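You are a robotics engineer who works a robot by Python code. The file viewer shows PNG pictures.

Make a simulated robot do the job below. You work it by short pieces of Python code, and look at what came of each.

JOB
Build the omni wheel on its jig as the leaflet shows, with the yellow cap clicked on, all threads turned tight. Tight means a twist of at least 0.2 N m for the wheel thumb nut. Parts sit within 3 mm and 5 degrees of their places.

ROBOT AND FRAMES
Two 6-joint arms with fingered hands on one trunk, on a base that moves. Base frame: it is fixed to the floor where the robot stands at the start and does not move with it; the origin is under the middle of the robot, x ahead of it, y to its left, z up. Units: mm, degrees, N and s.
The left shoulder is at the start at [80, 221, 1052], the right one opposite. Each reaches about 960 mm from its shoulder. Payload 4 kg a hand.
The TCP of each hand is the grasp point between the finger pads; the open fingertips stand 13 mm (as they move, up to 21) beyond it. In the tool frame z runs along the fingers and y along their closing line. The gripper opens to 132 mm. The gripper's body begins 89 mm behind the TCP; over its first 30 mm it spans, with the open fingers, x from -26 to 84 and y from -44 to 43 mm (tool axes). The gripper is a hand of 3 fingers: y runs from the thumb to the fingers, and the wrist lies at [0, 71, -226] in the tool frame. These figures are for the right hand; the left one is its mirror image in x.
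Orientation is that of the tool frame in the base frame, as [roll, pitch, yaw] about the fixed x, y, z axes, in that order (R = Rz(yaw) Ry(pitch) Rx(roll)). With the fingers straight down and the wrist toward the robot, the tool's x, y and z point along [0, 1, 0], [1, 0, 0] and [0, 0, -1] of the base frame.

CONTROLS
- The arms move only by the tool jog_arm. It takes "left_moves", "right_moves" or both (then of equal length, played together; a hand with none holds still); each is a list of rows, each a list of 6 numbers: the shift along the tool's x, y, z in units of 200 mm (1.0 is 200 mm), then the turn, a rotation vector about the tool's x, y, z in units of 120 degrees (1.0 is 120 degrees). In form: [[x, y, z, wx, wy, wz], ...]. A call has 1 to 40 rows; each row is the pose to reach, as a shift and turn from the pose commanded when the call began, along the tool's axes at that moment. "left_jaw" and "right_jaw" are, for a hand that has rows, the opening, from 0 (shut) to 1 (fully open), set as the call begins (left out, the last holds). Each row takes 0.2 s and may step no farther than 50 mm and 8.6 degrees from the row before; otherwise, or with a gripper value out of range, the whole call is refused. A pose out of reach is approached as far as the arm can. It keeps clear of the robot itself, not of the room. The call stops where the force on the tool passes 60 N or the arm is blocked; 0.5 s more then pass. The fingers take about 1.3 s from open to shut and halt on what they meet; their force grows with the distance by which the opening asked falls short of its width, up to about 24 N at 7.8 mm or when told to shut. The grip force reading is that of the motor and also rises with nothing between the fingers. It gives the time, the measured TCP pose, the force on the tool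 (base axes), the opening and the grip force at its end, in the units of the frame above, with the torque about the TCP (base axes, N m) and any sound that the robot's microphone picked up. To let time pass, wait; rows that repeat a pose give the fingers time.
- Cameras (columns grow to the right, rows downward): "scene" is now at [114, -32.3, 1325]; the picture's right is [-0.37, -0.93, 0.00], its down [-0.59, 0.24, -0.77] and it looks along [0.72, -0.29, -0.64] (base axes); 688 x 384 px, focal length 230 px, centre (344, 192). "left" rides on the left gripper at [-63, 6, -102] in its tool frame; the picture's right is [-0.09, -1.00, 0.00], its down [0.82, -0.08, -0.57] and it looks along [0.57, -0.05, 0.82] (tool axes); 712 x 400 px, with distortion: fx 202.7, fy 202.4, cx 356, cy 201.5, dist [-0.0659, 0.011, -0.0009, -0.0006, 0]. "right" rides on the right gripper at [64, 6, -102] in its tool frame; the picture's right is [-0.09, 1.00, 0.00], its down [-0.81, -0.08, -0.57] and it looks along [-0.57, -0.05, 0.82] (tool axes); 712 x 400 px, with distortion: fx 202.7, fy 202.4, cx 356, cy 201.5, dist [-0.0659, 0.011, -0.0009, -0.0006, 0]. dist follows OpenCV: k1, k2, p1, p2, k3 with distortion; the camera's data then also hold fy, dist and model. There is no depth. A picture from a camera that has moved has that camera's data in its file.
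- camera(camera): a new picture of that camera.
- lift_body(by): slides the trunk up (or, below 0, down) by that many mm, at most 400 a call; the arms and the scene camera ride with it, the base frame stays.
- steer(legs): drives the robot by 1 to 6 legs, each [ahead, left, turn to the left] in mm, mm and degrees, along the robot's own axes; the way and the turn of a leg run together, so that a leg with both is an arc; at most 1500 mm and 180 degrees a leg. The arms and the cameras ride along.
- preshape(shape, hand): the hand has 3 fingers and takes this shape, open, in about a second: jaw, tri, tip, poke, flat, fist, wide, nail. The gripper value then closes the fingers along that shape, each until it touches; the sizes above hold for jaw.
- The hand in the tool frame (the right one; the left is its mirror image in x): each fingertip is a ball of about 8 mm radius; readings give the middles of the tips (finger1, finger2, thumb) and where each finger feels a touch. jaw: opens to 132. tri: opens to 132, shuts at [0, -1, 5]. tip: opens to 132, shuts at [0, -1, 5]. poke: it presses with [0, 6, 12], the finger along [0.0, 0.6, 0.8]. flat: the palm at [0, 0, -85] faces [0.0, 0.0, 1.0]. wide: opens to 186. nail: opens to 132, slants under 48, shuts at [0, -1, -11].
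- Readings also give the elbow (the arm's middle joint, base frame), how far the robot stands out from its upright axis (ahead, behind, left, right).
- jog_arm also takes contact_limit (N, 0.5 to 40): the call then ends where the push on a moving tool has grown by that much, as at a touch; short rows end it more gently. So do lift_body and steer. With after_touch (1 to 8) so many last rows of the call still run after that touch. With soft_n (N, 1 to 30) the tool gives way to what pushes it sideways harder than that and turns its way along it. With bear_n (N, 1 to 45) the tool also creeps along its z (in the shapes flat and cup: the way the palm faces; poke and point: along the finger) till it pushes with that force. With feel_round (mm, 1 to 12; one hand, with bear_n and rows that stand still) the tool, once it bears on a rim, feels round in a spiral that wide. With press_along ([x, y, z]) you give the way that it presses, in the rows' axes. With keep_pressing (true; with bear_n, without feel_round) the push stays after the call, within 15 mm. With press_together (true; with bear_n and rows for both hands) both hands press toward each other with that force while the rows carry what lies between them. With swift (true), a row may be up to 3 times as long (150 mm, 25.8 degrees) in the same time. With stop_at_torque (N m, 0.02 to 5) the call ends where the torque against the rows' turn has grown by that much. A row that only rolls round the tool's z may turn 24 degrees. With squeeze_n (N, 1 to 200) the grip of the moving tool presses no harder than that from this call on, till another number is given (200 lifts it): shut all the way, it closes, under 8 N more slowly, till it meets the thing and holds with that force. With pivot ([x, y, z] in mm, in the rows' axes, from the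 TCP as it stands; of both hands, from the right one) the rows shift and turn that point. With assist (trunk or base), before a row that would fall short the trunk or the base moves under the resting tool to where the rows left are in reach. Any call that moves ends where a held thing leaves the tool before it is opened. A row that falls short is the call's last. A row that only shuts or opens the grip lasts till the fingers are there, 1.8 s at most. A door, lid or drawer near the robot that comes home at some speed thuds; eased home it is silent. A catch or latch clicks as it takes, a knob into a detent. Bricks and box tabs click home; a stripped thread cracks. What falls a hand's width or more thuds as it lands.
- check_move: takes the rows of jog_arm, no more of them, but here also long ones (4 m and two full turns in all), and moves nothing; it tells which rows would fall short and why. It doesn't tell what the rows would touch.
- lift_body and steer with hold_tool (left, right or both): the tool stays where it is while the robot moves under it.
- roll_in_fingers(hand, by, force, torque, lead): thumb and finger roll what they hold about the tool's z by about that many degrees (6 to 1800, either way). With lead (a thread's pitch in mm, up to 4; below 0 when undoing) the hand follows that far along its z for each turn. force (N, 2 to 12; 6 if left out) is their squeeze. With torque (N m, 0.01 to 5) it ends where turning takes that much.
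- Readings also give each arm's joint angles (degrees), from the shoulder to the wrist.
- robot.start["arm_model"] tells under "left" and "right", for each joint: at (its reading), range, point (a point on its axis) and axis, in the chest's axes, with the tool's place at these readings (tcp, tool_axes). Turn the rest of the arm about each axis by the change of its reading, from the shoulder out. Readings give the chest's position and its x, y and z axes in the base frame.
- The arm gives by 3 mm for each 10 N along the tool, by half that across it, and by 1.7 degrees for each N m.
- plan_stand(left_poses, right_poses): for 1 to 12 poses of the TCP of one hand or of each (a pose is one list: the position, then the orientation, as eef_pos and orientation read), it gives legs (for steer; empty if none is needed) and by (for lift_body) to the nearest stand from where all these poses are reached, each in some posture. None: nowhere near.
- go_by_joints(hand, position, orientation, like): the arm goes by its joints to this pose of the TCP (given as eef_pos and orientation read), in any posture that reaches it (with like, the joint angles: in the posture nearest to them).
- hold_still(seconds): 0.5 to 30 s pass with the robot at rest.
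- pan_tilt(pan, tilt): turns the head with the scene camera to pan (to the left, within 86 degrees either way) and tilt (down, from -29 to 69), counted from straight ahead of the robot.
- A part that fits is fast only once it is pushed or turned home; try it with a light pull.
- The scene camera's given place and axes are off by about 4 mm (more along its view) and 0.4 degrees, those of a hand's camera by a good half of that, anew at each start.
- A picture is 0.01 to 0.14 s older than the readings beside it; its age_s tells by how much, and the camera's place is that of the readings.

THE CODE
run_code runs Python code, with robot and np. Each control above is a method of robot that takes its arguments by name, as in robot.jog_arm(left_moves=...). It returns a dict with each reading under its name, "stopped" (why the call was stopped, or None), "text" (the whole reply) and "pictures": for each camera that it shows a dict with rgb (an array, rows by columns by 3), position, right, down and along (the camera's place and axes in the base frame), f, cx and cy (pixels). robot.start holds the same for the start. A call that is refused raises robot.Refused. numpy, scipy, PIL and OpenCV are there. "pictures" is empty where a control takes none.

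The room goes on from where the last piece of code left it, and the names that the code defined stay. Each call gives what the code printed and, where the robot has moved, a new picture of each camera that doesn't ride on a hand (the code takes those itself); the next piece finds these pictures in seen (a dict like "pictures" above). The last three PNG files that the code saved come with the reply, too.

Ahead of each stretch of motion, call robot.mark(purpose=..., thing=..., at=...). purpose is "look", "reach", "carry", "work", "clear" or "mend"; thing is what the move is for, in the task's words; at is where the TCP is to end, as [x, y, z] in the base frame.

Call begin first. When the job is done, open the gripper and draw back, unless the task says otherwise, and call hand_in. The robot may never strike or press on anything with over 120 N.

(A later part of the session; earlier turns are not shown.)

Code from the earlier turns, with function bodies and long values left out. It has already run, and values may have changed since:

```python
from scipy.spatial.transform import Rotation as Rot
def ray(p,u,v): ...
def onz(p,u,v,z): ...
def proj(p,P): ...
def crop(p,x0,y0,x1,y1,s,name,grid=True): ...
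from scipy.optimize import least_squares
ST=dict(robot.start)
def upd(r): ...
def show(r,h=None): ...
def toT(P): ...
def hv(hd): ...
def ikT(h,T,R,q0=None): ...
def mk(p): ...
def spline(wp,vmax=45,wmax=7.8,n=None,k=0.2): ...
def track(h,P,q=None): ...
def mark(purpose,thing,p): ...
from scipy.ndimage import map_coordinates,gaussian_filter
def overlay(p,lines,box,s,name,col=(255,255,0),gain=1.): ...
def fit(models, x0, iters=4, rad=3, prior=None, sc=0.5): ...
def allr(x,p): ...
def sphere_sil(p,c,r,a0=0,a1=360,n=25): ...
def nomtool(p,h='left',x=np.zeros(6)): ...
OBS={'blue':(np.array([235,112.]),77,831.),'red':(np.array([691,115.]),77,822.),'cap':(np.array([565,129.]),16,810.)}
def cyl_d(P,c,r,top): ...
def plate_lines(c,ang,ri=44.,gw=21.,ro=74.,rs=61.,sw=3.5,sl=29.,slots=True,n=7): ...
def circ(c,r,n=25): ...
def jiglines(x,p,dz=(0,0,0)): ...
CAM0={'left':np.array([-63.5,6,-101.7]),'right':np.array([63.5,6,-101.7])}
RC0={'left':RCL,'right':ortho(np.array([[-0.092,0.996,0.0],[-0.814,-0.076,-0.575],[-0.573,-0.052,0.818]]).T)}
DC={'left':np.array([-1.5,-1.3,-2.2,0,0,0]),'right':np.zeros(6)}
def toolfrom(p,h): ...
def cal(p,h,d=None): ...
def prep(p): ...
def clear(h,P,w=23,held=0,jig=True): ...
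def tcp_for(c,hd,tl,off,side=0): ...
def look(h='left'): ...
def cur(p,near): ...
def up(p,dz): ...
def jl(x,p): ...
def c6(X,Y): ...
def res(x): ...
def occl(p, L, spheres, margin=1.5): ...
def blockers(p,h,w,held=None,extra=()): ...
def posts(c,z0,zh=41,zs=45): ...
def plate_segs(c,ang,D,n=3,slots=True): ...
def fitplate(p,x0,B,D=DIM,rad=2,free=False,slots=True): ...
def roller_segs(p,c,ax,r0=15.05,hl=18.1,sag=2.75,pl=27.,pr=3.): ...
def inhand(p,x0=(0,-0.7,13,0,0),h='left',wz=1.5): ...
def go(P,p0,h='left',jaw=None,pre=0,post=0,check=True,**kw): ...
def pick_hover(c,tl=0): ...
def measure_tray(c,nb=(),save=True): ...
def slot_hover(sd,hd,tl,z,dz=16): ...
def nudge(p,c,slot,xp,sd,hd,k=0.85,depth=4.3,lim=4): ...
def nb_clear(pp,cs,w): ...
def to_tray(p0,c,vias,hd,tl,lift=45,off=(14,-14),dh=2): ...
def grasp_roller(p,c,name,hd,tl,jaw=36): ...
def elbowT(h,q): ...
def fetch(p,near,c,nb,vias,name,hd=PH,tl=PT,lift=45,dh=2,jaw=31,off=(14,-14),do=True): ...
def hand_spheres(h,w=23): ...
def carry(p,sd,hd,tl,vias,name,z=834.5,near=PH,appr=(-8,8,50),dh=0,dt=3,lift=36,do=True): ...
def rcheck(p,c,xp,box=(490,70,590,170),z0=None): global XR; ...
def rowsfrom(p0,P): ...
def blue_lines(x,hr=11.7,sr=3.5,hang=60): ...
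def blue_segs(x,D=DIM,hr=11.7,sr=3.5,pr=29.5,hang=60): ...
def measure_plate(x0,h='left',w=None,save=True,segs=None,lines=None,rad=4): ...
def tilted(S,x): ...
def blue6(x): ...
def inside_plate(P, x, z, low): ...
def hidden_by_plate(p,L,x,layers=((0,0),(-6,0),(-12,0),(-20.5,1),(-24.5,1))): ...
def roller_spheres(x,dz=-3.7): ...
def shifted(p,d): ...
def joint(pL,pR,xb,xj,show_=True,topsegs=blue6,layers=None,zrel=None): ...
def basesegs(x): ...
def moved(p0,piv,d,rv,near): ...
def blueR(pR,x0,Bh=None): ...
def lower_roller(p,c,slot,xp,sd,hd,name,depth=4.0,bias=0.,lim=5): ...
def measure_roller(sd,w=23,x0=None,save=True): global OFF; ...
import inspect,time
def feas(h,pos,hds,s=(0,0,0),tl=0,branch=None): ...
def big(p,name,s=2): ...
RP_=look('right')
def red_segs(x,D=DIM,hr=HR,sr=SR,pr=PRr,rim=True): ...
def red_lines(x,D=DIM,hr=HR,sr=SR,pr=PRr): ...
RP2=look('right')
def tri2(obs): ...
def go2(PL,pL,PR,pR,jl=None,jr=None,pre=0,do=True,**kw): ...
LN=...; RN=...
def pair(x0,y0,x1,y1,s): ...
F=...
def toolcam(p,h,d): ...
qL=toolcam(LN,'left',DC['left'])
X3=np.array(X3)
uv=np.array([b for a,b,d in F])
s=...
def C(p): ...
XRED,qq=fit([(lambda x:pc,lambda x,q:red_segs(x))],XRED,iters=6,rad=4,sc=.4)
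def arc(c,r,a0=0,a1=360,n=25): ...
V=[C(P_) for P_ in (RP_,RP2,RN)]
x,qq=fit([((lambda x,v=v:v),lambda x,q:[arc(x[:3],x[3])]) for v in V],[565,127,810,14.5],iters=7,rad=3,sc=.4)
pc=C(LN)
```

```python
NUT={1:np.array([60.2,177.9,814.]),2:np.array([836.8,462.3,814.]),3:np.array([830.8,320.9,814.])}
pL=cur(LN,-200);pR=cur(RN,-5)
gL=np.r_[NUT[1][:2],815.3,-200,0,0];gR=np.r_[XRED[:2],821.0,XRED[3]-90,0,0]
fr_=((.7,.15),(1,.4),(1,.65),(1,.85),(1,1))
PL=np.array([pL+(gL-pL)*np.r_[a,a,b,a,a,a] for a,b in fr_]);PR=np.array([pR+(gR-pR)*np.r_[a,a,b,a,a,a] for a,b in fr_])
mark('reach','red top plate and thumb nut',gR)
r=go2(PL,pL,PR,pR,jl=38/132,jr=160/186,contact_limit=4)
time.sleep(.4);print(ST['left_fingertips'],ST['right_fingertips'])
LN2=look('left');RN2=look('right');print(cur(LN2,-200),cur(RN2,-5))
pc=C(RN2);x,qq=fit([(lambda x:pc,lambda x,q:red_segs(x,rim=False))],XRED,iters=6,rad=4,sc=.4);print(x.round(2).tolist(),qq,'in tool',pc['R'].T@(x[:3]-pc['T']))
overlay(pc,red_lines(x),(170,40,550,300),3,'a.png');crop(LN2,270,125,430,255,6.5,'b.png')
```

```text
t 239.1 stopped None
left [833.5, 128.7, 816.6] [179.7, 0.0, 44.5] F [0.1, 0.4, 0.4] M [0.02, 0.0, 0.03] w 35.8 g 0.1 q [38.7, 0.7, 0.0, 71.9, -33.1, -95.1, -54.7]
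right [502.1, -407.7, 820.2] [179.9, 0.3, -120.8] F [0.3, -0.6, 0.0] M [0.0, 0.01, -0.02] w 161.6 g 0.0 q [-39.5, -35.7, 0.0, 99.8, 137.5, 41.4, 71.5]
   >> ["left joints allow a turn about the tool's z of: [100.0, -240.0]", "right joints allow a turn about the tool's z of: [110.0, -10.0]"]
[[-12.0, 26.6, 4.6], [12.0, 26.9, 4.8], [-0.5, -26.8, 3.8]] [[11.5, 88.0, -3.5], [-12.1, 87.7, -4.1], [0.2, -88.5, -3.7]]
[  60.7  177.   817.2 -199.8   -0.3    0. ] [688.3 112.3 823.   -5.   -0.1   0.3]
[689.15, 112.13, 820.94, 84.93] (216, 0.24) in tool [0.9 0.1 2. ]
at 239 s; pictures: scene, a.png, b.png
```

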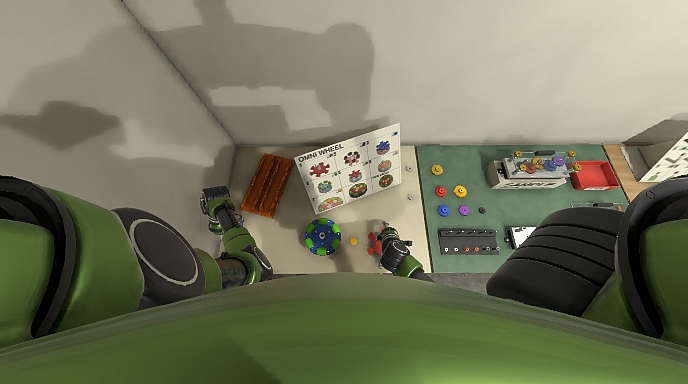

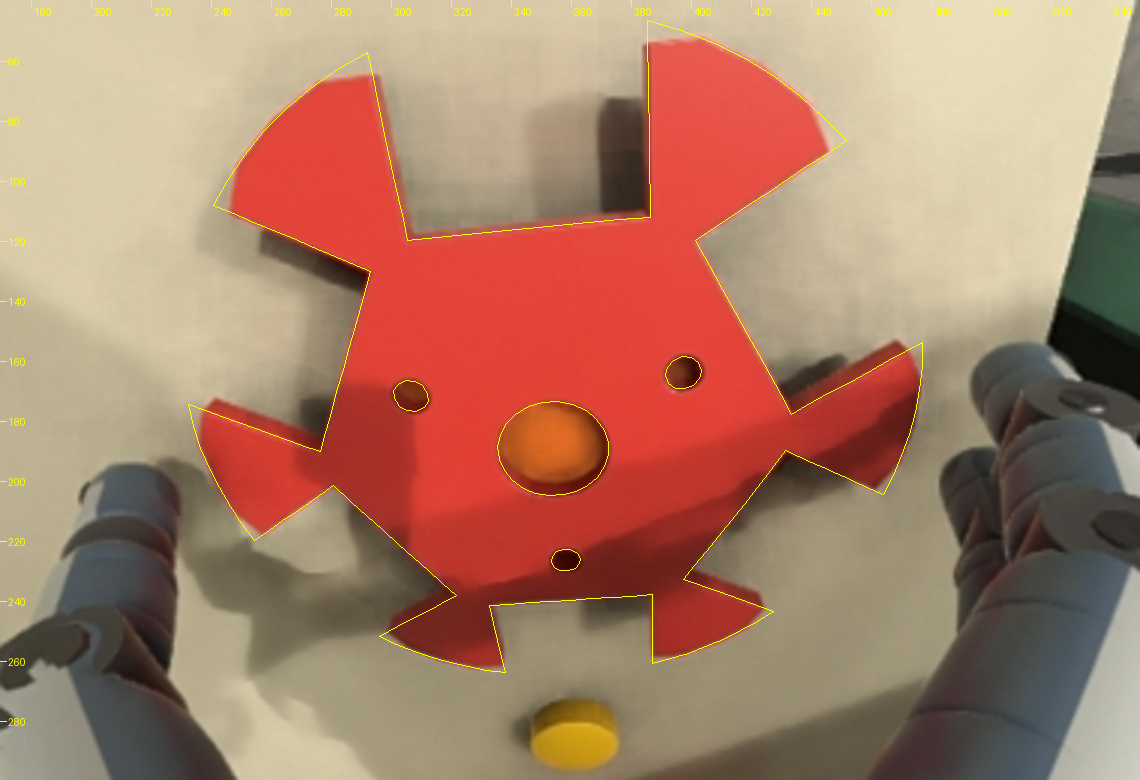

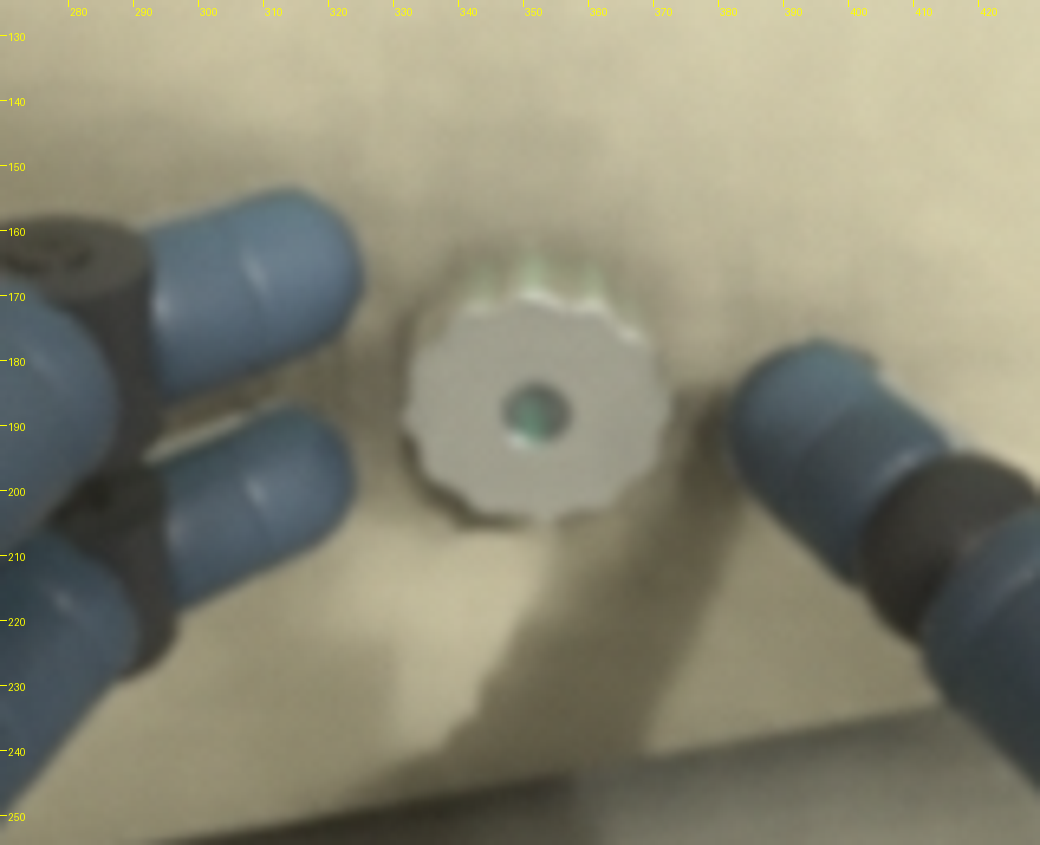

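```python
def intool(p,h=None):
    h=h or p['hand'];q=toolcam(p,h,DC[h]);q['_g']=gaussian_filter(np.asarray(p['rgb'],float),(.6,.6,0));return q
q=intool(LN2)
for z in (1,2,3,4,5):
    print(z,onz(q,351.9,188.1,z),np.linalg.norm(onz(q,331.5,188.3,z)-onz(q,372.6,186.7,z)).round(2))
def tc(c,r,a0=0,a1=360,n=25): 
    a=np.radians(np.linspace(a0,a1,n));return np.asarray(c,float)+r*np.c_[np.cos(a),np.sin(a),0*a]
x0=onz(q,351.9,188.1,3)
overlay(q,[tc(x0,12.4),tc(x0,3.25),tc(x0+[0,0,14],12.4,90,270)]+[sphere_sil(q,t,8) for t in ST['left_fingertips']],(290,140,410,225),9,'a.png')
```

```text
1 [-1.2  1.4  1. ] 24.86
2 [-0.6  1.3  2. ] 25.09
3 [0.  1.3 3. ] 25.33
4 [0.7 1.3 4. ] 25.57
5 [1.3 1.2 5. ] 25.81
at 239 s; pictures: a.png
```

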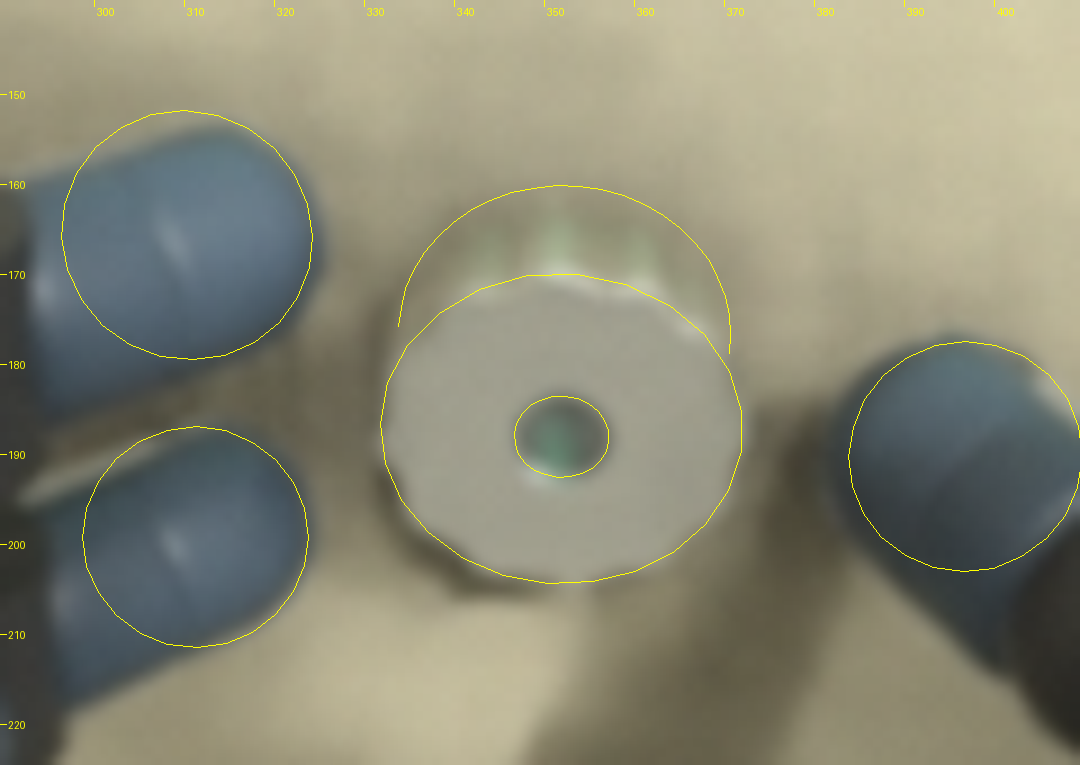

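```python
rl=[[0,-0.5/200,2.0/200,0,0,0]]*2;rr=[[0.8/200,0,0.8/200,0,0,0]]*2
mark('reach','red top plate and thumb nut',gR)
r=upd(robot.jog_arm(left_moves=rl,right_moves=rr,left_jaw=0,right_jaw=0,squeeze_n=7));show(r)
print(ST['left_fingertips'],ST['right_fingertips'])
time.sleep(.4)
LN3=look('left');RN3=look('right')
pc=C(RN3);x,qq=fit([(lambda x:pc,lambda x,q:red_segs(x,rim=False))],XRED,iters=6,rad=4,sc=.4);print(x.round(2).tolist(),qq,'in tool',pc['R'].T@(x[:3]-pc['T']))
overlay(pc,red_lines(x),(170,40,550,300),3,'a.png');crop(LN3,290,140,410,225,9,'b.png')
```

```text
t 240.1 stopped None
left [833.4, 129.3, 816.5] [179.7, 0.0, 44.5] F [0.5, -0.5, 0.2] M [-0.01, 0.0, 0.03] w 17.4 g 6.4 q [38.7, 0.9, 0.0, 71.4, -33.1, -94.8, -54.6]
right [501.2, -408.3, 819.3] [179.9, 0.3, -120.8] F [-0.4, 0.2, 1.5] M [0.03, 0.03, -0.02] w 145.1 g 6.0 q [-39.3, -35.6, 0.0, 99.5, 137.5, 41.1, 71.4]
   >> ['left_touch: [[-7.2, 11.4, 5.7], [8.3, 10.6, 6.4], [0.6, -11.3, 4.0]]', 'right_touch: [[10.6, 73.3, 0.5], [-9.2, 72.7, -0.2], [1.4, -72.8, -1.9]]', "left joints allow a turn about the tool's z of: [100.0, -240.0]", "right joints allow a turn about the tool's z of: [110.0, -10.0]"]
[[-12.2, 17.2, 5.8], [12.0, 17.2, 5.8], [0.3, -20.0, 4.3]] [[11.6, 80.8, 1.4], [-11.9, 80.0, 2.1], [-1.0, -82.6, -0.3]]
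[690.16, 111.64, 818.98, 84.79] (212, 0.25) in tool [0.1 0.6 0.9]
at 240 s; pictures: scene, a.png, b.png
```

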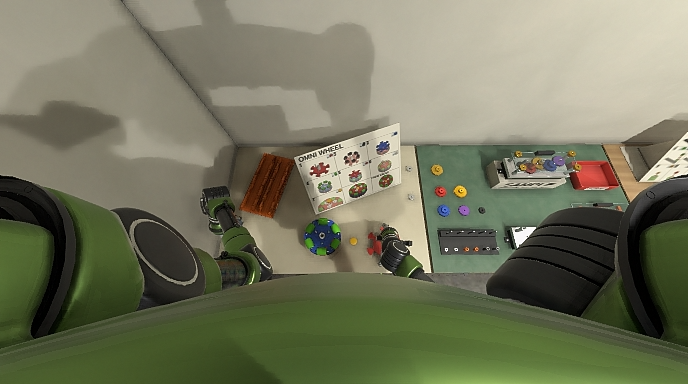

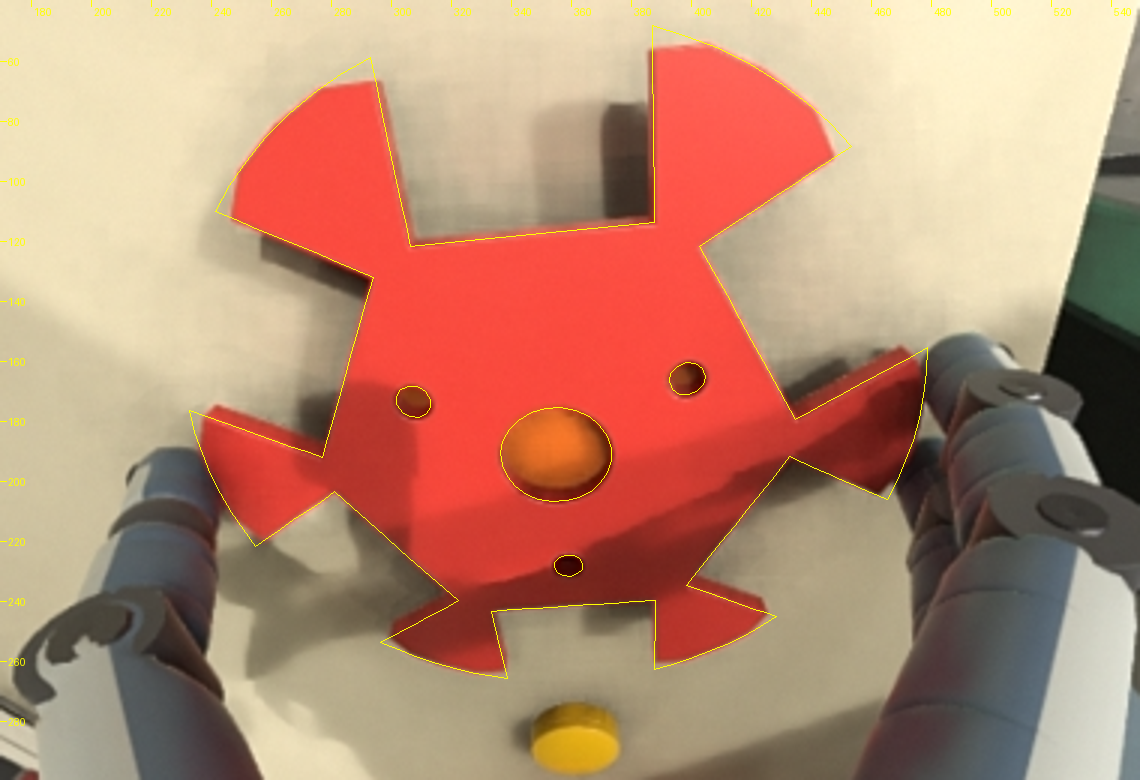

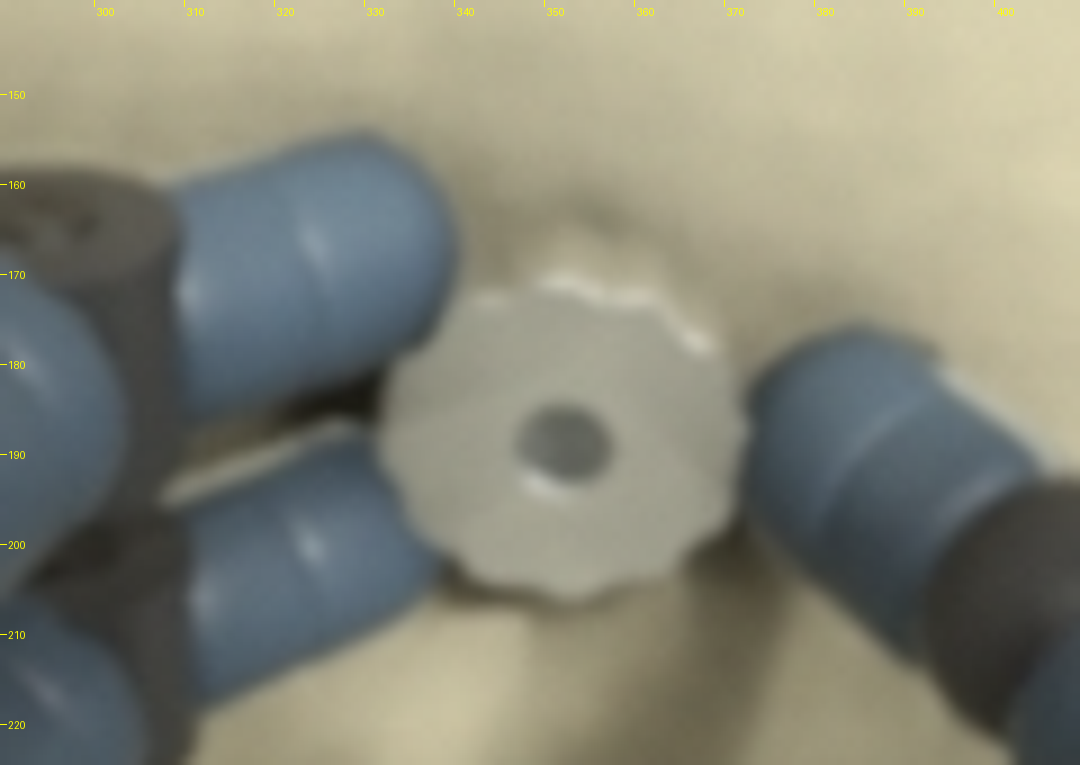

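```python
pL=cur(LN3,-200);pR=cur(RN3,-5)
JW=np.array([437.8,138.6,863.5])
OBS.pop('red',None);OBS['wheel']=(JW[:2],76,876.)
waitL=np.array([275,110,945,-95,8,0.])
hovR=np.r_[JW[:2],896.5,pR[3]+(59.7-x[3]),0,0]
PL=spline([pL,up(pL,25),[120,168,872,-172,-5,0],[205,140,912,-130,-2,0],waitL],vmax=40,wmax=7.5)
PR=spline([pR,up(pR,14),up(pR,55)+[-12,2,0,-1,0,0],[600,122,905,-14,0,0],[480,135,906,-27,0,0],hovR],n=len(PL))
Q,w=track('left',PL);print(len(PL),clear('left',PL,20),w);print(np.c_[PL,Q][::2])
held=np.array([[65*np.cos(a),65*np.sin(a),3,8] for a in np.radians(np.arange(30,360,60))]+[[0,0,3,8]])
Q,w=track('right',PR);print(clear('right',PR,146,held=held),w);print(np.c_[PR,Q])
SL=hand_spheres('left',20);SR_=hand_spheres('right',146)
def hands_gap(a,b,SL=SL,SR_=SR_):
    Ta,Ra=mk(a);Tb,Rb=mk(b);XA=Ta+SL[:,:3]@Ra.T;XB_=Tb+SR_[:,:3]@Rb.T
    return (np.linalg.norm(XA[:,None]-XB_[None],axis=2)-SL[:,3][:,None]-SR_[:,3][None]).min()
print('gap',hands_gap(waitL,hovR),hands_gap(waitL,up(hovR,-28)))
go2(PL,pL,PR,pR,do=False)
```

```text
17 {'wall': (21.5, 0)} 29.29389626656885
[[  59.9  177.1  829.2 -199.8   -0.3   -0.1   38.5    0.4    0.    74.3  -33.3  -97.1  -55.7]
 [  80.6  174.3  859.8 -190.3   -2.4   -0.    38.3   -3.1    0.    84.   -28.4 -105.9  -50.2]
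 [ 112.4  169.4  868.9 -175.6   -4.8   -0.    37.4   -6.8    0.    89.7  -19.9 -112.3  -35.6]
 [ 143.4  162.1  883.3 -160.7   -4.7    0.    36.4  -11.8    0.    96.1  -10.7 -115.   -19.1]
 [ 173.5  151.9  897.3 -145.7   -3.7    0.    34.9  -17.4    0.   102.4   -0.4 -115.    -0.6]
 [ 203.2  140.7  911.2 -130.9   -2.1    0.    32.9  -21.7    0.   107.7   10.6 -115.    19.2]
 [ 232.7  129.   925.  -116.2    0.7    0.    32.1  -24.8    0.   112.    21.7 -115.    37.6]
 [ 261.1  116.5  938.4 -102.     5.3    0.    34.4  -27.3    0.   115.3   32.1 -115.    51.9]
 [ 275.   110.   945.   -95.     8.     0.    36.9  -28.8    0.   116.7   37.  -115.    57.2]]
{'cap': (52.4, 0), 'wheel': (8.3, 16), 'hub': (9.0, 16), 'stud': (16.3, 14)} 1.240632920428834e-10
[[690.1 112.2 826.7  -5.1  -0.1   0.2 -37.7 -35.9   0.  101.1 139.2  41.3  68.4]
 [689.7 112.3 840.3  -5.2  -0.1   0.2 -37.9 -36.9   0.  104.1 140.6  43.   66.7]
 [685.1 113.1 860.3  -5.5  -0.1   0.2 -39.7 -37.8   0.  108.2 141.8  46.7  66.1]
 [675.3 114.6 878.   -6.4  -0.1   0.2 -43.2 -37.7   0.  111.4 142.   51.9  67.8]
 [658.5 116.4 889.5  -8.   -0.1   0.2 -48.7 -36.2   0.  112.8 141.3  58.5  72.1]
 [639.7 118.2 897.4  -9.9  -0.1   0.1 -53.5 -34.    0.  113.2 140.8  64.7  76. ]
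 [620.  120.  902.7 -11.9  -0.    0.  -57.4 -31.3   0.  112.8 140.5  70.2  79.2]
 [599.8 122.  905.  -14.    0.    0.  -60.5 -28.2   0.  111.6 140.3  74.9  82.2]
 [579.4 124.2 905.3 -16.2   0.    0.  -62.8 -25.    0.  109.7 140.1  78.9  84.9]
 [559.  126.5 905.6 -18.6   0.    0.  -64.7 -21.7   0.  107.5 140.1  82.5  87.4]
 [538.6 128.8 905.8 -20.9   0.    0.  -66.3 -18.3   0.  105.1 140.1  85.7  89.8]
 [518.2 131.1 905.9 -23.2   0.    0.  -67.6 -14.9   0.  102.5 140.1  88.5  92. ]
 [497.9 133.2 906.  -25.3   0.    0.  -68.7 -11.6   0.   99.6 140.2  91.   94.2]
 [477.4 135.2 905.9 -27.2   0.    0.  -69.6  -8.3   0.   96.6 140.4  93.   96.2]
 [457.4 137.  902.4 -28.8   0.    0.  -70.5  -4.9   0.   92.7 140.6  94.1  98.5]
 [444.3 138.1 898.5 -29.8   0.    0.  -71.   -2.7   0.   89.7 140.8  94.5 100.1]
 [437.8 138.6 896.5 -30.2   0.    0.  -71.2  -1.6   0.   88.2 140.9  94.6 100.9]]
gap 45.7351651583333 39.47490704600264
left hand would fall short: row 7, 8, 9, 10, 11, 12, 13, 14, 15, 16, 17 (row 7: joint 5 at its end (1 is at the shoulder); short by 17.0 mm and 7.0 degrees; the last pose is in reach with the trunk moved by -650.0 mm; with assist the robot looks for a place from which the rows are in reach)
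left fingertips at the last pose, as now bent (base frame): [[698.0, -28.0, 936.0], [677.0, -16.0, 936.0], [669.0, -53.0, 943.0]]
right fingertips at the last pose, as now bent (base frame): [[577.0, -132.0, 894.0], [597.0, -119.0, 893.0], [679.0, -260.0, 895.0]]
at 240 s; pictures: scene
```

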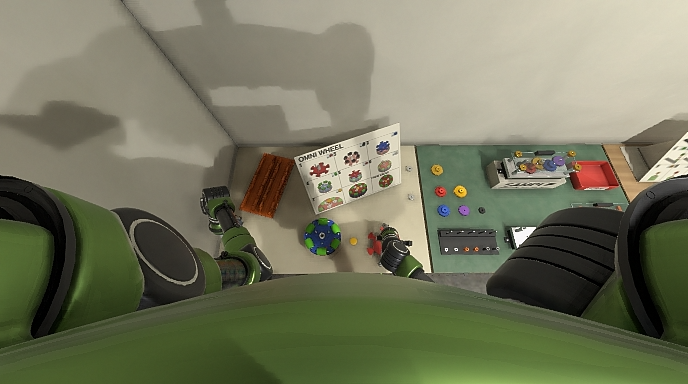

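```python
def campose(p6_,h):
    T,R=mk(p6_);q=toolcam(LN3 if h=='left' else RN3,h,DC[h]);q['position']=T+R@q['position'];
    for k in('right','down','along'):q[k]=R@q[k]
    return q
for wl in ([285,130,925,-68,0,0],[280,120,930,-62,0,0],[290,135,915,-70,0,0],[295,125,935,-60,0,0]):
    wl=np.array(wl,float);q,e=ikT('left',*mk(wl),[10,-25,0,110,20,-100,90]);uv=proj(campose(wl,'left'),circ(JW+[0,0,20],73))
    print(wl,q.round(),round(e,2),uv.min(0).round(),uv.max(0).round(),'gap',round(hands_gap(wl,up(hovR,-28))),clear('left',wl,20))
print(ikT('left',*mk([438,109,883,-70,0,0]),[-30,-15,0,110,20,-100,130]),ikT('left',*mk([438,109,905,-70,0,0]),[-30,-15,0,110,20,-100,130]))
waitL=np.array([285,128,925,-65,0,0.])
PL=spline([pL,up(pL,22),[110,172,858,-172,-10,0],[190,155,880,-125,-14,0],[250,138,908,-86,-6,0],waitL],vmax=40,wmax=8)
Q,w=track('left',PL);print(len(PL),clear('left',PL,20),w);print(np.c_[PL,Q][::2])
```

```text
[285. 130. 925. -68.   0.   0.] [ 32. -32.   0. 117.  39. -92.  80.] 0.0 [423. 152.] [578. 269.] gap 22 {}
[280. 120. 930. -62.   0.   0.] [ 35. -35.   0. 119.  40. -91.  81.] 0.0 [422. 159.] [569. 270.] gap 21 {}
[290. 135. 915. -70.   0.   0.] [ 29. -31.   0. 115.  39. -91.  79.] 0.0 [422. 153.] [585. 275.] gap 23 {'wheel': (55.7, 0)}
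[295. 125. 935. -60.   0.   0.] [ 30. -36.   0. 120.  40. -86.  87.] 0.0 [405. 157.] [549. 267.] gap 8 {}
(array([-27. , -34.8,   0. , 111.1,  34.6, -50.3, 120.9]), np.float64(1.7766320849051457e-13)) (array([-27. , -35.8,   0. , 115.4,  33.2, -53. , 123.2]), np.float64(1.3936781114800854e-13))
20 {'wall': (21.5, 0)} 6.139830717281555e-10
[[  59.9  177.1  829.2 -199.8   -0.3   -0.1   38.5    0.4    0.    74.3  -33.3  -97.1  -55.7]
 [  78.7  175.4  851.3 -189.5   -4.6   -0.    39.6   -3.3    0.    83.1  -26.8 -103.3  -49.7]
 [ 105.8  172.5  856.8 -174.4   -9.6   -0.    40.    -7.8    0.    89.2  -17.4 -106.6  -35.5]
 [ 133.4  168.1  864.7 -158.6  -11.8    0.    38.6  -12.     0.    94.6   -8.5 -109.6  -18. ]
 [ 160.5  162.2  871.4 -142.8  -13.3    0.    36.2  -16.2    0.    99.3    0.5 -109.9    1.3]
 [ 186.9  155.8  878.9 -126.9  -14.     0.    32.9  -20.     0.   103.5    9.2 -108.    21.3]
 [ 211.6  149.2  889.  -111.1  -12.5    0.    30.4  -22.6    0.   107.    17.4 -105.9   40.3]
 [ 234.9  142.4  900.5  -95.7   -8.6    0.    30.4  -24.7    0.   110.    25.7 -103.7   56.2]
 [ 259.3  135.3  912.5  -80.3   -4.5    0.    31.1  -28.2    0.   113.6   33.1  -98.4   70. ]
 [ 280.7  129.2  922.9  -67.5   -0.8    0.    31.9  -32.2    0.   116.9   38.5  -91.8   79.5]]
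at 240 s; pictures: none, as the robot has not moved
```

```python
waitL=np.array([276,132,925,-66,0,0.])
PL=spline([pL,up(pL,22),[110,172,858,-172,-10,0],[187,156,880,-125,-14,0],[243,141,908,-86,-6,0],waitL],vmax=40,wmax=8)
hovR[2]=894
PR=spline([pR,up(pR,14),up(pR,55)+[-12,2,0,-1,0,0],[600,122,903,-14,0,0],[480,135,903,-27,0,0],hovR],n=len(PL))
print(track('left',PL)[1],track('right',PR)[1],hands_gap(waitL,up(hovR,-28)))
mark('carry','red top plate',hovR)
r=go2(PL,pL,PR,pR,jl=0,jr=0,squeeze_n=11)
time.sleep(.5)
LW=look('left');RW_=look('right');big(LW,'a.png');big(RW_,'b.png');print(cur(LW,-66),cur(RW_,-30))
```

```text
5.062258330224075e-10 1.5722889965585478e-09 29.638234608648816
left hand would fall short: row 17, 18, 19, 20 (row 17: the arm would meet the robot's body; short by 11.0 mm and 6.0 degrees; no clear posture reaches the last pose from here; it does with the base 0.0 mm ahead and 100.0 to the left; it does with the tool turned by [-10.0, 11.0, 0.0] degrees about the base axes; with assist the robot looks for a place from which the rows are in reach)
left fingertips at the last pose, as now bent (base frame): [[711.0, -30.0, 918.0], [687.0, -29.0, 918.0], [698.0, -66.0, 920.0]]
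right fingertips at the last pose, as now bent (base frame): [[577.0, -132.0, 891.0], [597.0, -119.0, 890.0], [679.0, -260.0, 893.0]]
[  59.9  177.1  816.  -199.8   -0.3   -0.1] [690.1 112.2 819.9  -5.1  -0.1   0.2]
at 240 s; pictures: scene, a.png, b.png
```

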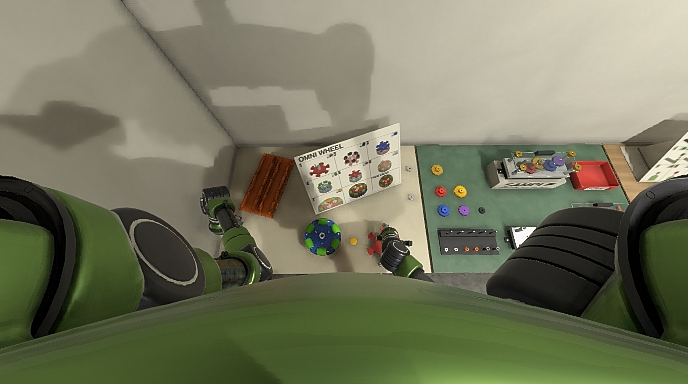

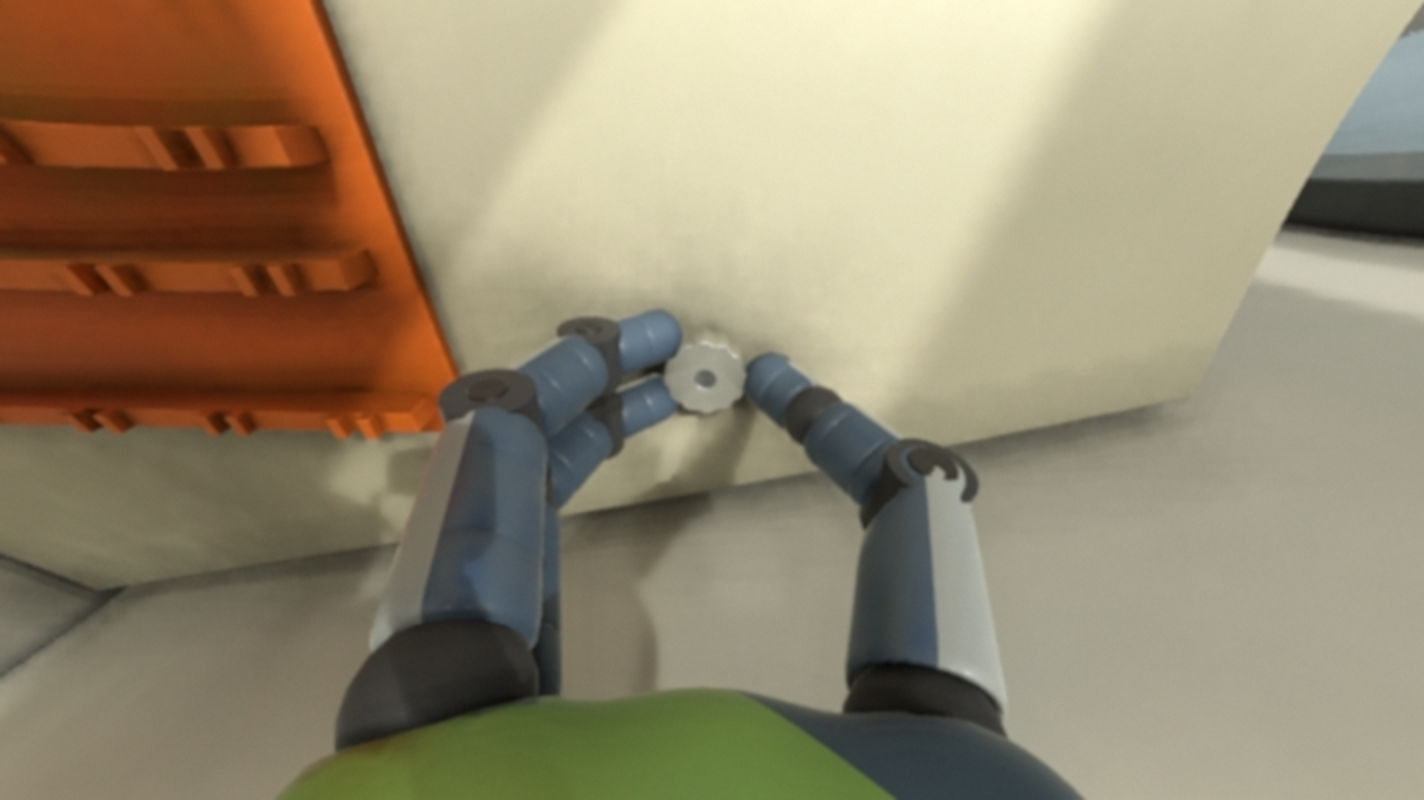

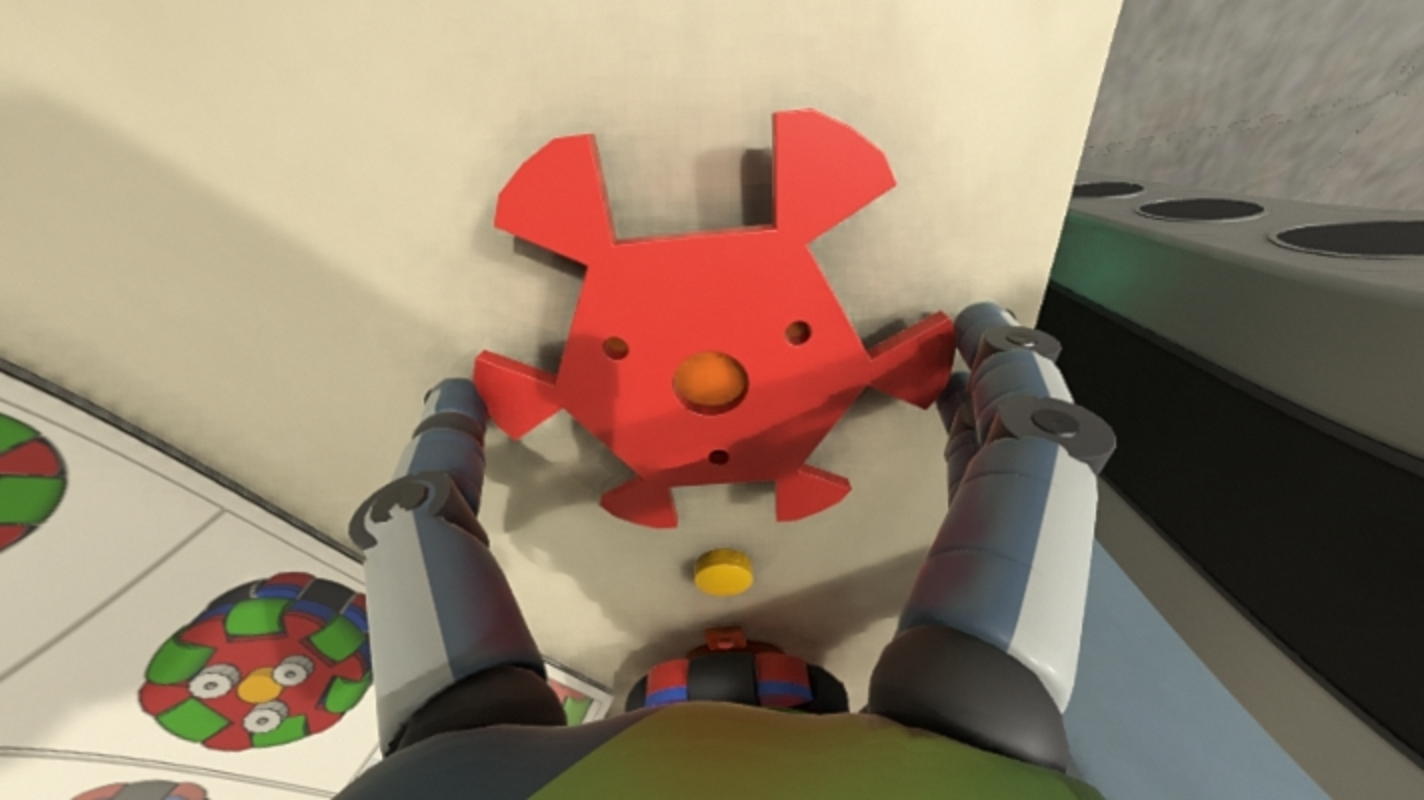

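```python
res=[]
for u_ in (255,280,300):
  for n_ in (140,165,190):
    for hd_ in (-85,-70):
      for tl_ in (0,-8):
        wl=np.array([u_,n_,925,hd_,tl_,0.]);q,e=ikT('left',*mk(wl),[10,-25,0,110,20,-100,90])
        if e>.5: continue
        cp=campose(wl,'left');uv=proj(cp,circ(JW+[0,0,20],73));T,R=mk(wl);S=hand_spheres('left',18)[:-6];S=np.c_[T+S[:,:3]@R.T,S[:,3]]
        vis=1-occl(cp,np.r_[circ(JW+[0,0,20],60),circ(JW,60)],S).mean()
        eb=elbowT('left',q)
        res.append((u_,n_,hd_,tl_,q[[0,1,5]].round().tolist(),eb[:2].round().tolist(),uv.min(0).round().tolist(),uv.max(0).round().tolist(),round(vis,2),round(hands_gap(wl,up(hovR,-28)))))
for r_ in res:print(r_)
Q,w=track('left',PL);print([(q[[0,1]].round().tolist(),elbowT('left',q)[:2].round().tolist()) for q in Q[13:]])
```

```text
(255, 140, -85, 0, [35.0, -26.0, -107.0], [381.0, -144.0], [470.0, 116.0], [643.0, 252.0], np.float64(1.0), 52)
(255, 140, -85, -8, [27.0, -28.0, -100.0], [372.0, -167.0], [483.0, 125.0], [712.0, 273.0], np.float64(1.0), 37)
(255, 140, -70, 0, [37.0, -28.0, -99.0], [394.0, -154.0], [443.0, 172.0], [590.0, 276.0], np.float64(0.72), 52)
(255, 140, -70, -8, [28.0, -29.0, -92.0], [378.0, -174.0], [453.0, 186.0], [630.0, 296.0], np.float64(0.72), 39)
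(255, 165, -85, 0, [32.0, -22.0, -106.0], [364.0, -132.0], [458.0, 148.0], [616.0, 266.0], np.float64(0.86), 63)
(255, 165, -85, -8, [24.0, -24.0, -100.0], [357.0, -150.0], [469.0, 161.0], [667.0, 286.0], np.float64(0.94), 49)
(255, 165, -70, 0, [33.0, -25.0, -97.0], [375.0, -144.0], [429.0, 194.0], [567.0, 287.0], np.float64(0.58), 62)
(255, 165, -70, -8, [25.0, -26.0, -92.0], [362.0, -158.0], [437.0, 209.0], [598.0, 305.0], np.float64(0.62), 52)
(255, 190, -85, 0, [29.0, -19.0, -105.0], [349.0, -116.0], [448.0, 176.0], [593.0, 278.0], np.float64(0.74), 77)
(255, 190, -85, -8, [22.0, -21.0, -99.0], [344.0, -131.0], [457.0, 191.0], [634.0, 298.0], np.float64(0.74), 64)
(255, 190, -70, 0, [30.0, -22.0, -96.0], [359.0, -130.0], [416.0, 214.0], [545.0, 296.0], np.float64(0.48), 76)
(255, 190, -70, -8, [22.0, -22.0, -91.0], [348.0, -140.0], [423.0, 229.0], [571.0, 313.0], np.float64(0.48), 66)
(280, 140, -85, 0, [29.0, -28.0, -103.0], [376.0, -162.0], [447.0, 108.0], [619.0, 250.0], np.float64(0.9), 30)
(280, 140, -85, -8, [21.0, -29.0, -96.0], [360.0, -182.0], [457.0, 115.0], [673.0, 268.0], np.float64(0.96), 16)
(280, 140, -70, 0, [31.0, -30.0, -94.0], [388.0, -174.0], [425.0, 159.0], [576.0, 272.0], np.float64(0.68), 29)
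(280, 140, -70, -8, [21.0, -31.0, -88.0], [364.0, -190.0], [433.0, 171.0], [611.0, 289.0], np.float64(0.68), 18)
(280, 165, -85, 0, [26.0, -24.0, -102.0], [360.0, -147.0], [436.0, 142.0], [594.0, 264.0], np.float64(0.76), 43)
(280, 165, -85, -8, [18.0, -26.0, -96.0], [347.0, -163.0], [445.0, 152.0], [636.0, 282.0], np.float64(0.78), 30)
(280, 165, -70, 0, [27.0, -27.0, -93.0], [370.0, -161.0], [410.0, 184.0], [552.0, 283.0], np.float64(0.54), 42)
(280, 165, -70, -8, [18.0, -27.0, -88.0], [351.0, -172.0], [417.0, 196.0], [580.0, 299.0], np.float64(0.58), 32)
(280, 190, -85, 0, [24.0, -21.0, -101.0], [346.0, -129.0], [426.0, 171.0], [573.0, 277.0], np.float64(0.64), 58)
(280, 190, -85, -8, [16.0, -22.0, -96.0], [337.0, -142.0], [434.0, 183.0], [607.0, 294.0], np.float64(0.66), 46)
(280, 190, -70, 0, [25.0, -23.0, -92.0], [355.0, -145.0], [398.0, 205.0], [531.0, 293.0], np.float64(0.58), 57)
(280, 190, -70, -8, [16.0, -24.0, -88.0], [340.0, -151.0], [404.0, 217.0], [553.0, 307.0], np.float64(0.5), 49)
(300, 140, -85, 0, [24.0, -29.0, -99.0], [368.0, -176.0], [427.0, 101.0], [600.0, 248.0], np.float64(0.82), 13)
(300, 140, -85, -8, [15.0, -30.0, -93.0], [347.0, -192.0], [436.0, 107.0], [645.0, 264.0], np.float64(0.86), 0)
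(300, 140, -70, 0, [25.0, -32.0, -90.0], [378.0, -190.0], [408.0, 148.0], [563.0, 268.0], np.float64(0.64), 12)
(300, 140, -70, -8, [15.0, -32.0, -84.0], [349.0, -201.0], [415.0, 158.0], [595.0, 283.0], np.float64(0.66), 2)
(300, 165, -85, 0, [21.0, -25.0, -99.0], [353.0, -158.0], [417.0, 136.0], [577.0, 262.0], np.float64(0.7), 27)
(300, 165, -85, -8, [13.0, -27.0, -93.0], [337.0, -171.0], [425.0, 145.0], [612.0, 278.0], np.float64(0.7), 15)
(300, 165, -70, 0, [22.0, -28.0, -89.0], [361.0, -174.0], [394.0, 175.0], [540.0, 279.0], np.float64(0.62), 26)
(300, 165, -70, -8, [13.0, -28.0, -85.0], [339.0, -180.0], [400.0, 184.0], [565.0, 293.0], np.float64(0.6), 18)
(300, 190, -85, 0, [19.0, -22.0, -98.0], [341.0, -139.0], [408.0, 166.0], [557.0, 275.0], np.float64(0.6), 43)
(300, 190, -85, -8, [12.0, -23.0, -94.0], [329.0, -149.0], [415.0, 177.0], [586.0, 291.0], np.float64(0.6), 33)
(300, 190, -70, 0, [20.0, -25.0, -88.0], [348.0, -155.0], [382.0, 197.0], [519.0, 289.0], np.float64(0.62), 42)
(300, 190, -70, -8, [11.0, -24.0, -85.0], [331.0, -158.0], [388.0, 207.0], [539.0, 302.0], np.float64(0.62), 36)
[([31.0, -23.0], [364.0, -135.0]), ([31.0, -24.0], [368.0, -140.0]), ([32.0, -25.0], [373.0, -147.0]), ([32.0, -27.0], [380.0, -156.0]), ([33.0, -29.0], [388.0, -166.0]), ([34.0, -31.0], [395.0, -174.0]), ([34.0, -32.0], [399.0, -178.0])]
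at 240 s; pictures: none, as the robot has not moved
```

```python
waitL=np.array([272,175,925,-83,0,0.])
PL=spline([pL,up(pL,22),[110,177,858,-172,-10,0],[190,176,882,-128,-13,0],waitL],vmax=40,wmax=8)
PR=spline([pR,up(pR,14),up(pR,55)+[-12,2,0,-1,0,0],[600,122,903,-14,0,0],[480,135,903,-27,0,0],hovR],n=len(PL))
print(len(PL),track('left',PL)[1],track('right',PR)[1],hands_gap(waitL,up(hovR,-28)),clear('left',PL,20))
mark('carry','red top plate',hovR)
r=go2(PL,pL,PR,pR,jl=0,jr=0,squeeze_n=11)
if r:
    time.sleep(.5)
    LW=look('left');RW_=look('right');big(LW,'a.png');big(RW_,'b.png');print(cur(LW,-83),cur(RW_,-30))
```

```text
18 1.4590596475552553e-09 2.8715420792279923e-09 54.39665787676114 {'wall': (21.5, 0)}
t 245.1 stopped None
left [739.0, -62.5, 923.1] [179.9, -0.1, 160.9] F [-0.3, -0.6, -0.1] M [-0.03, -0.03, 0.0] w 17.9 g 8.1 q [27.0, -23.1, 0.0, 111.6, 37.9, -101.7, 73.4]
right [632.6, -192.3, 891.4] [-180.0, 0.1, -145.5] F [-1.3, -0.3, -0.8] M [-0.01, 0.0, 0.0] w 141.4 g 10.7 q [-72.3, -1.9, 0.0, 87.6, 140.8, 94.2, 102.1]
   >> ['left_touch: [[-7.9, 10.9, 5.2], [9.1, 11.9, 4.6], [0.8, -10.8, 3.9]]', 'right_touch: [[11.7, 73.0, 1.5], [-8.9, 72.6, 0.3], [1.4, -71.9, 1.7]]', "left joints allow a turn about the tool's z of: [20.0, -10.0]", "right joints allow a turn about the tool's z of: [40.0, -70.0]"]
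[273.8 173.2 923.1 -83.2  -0.1  -0. ] [438.  134.5 892.3 -29.9   0.1   0.2]
at 245 s; pictures: scene, a.png, b.png
```

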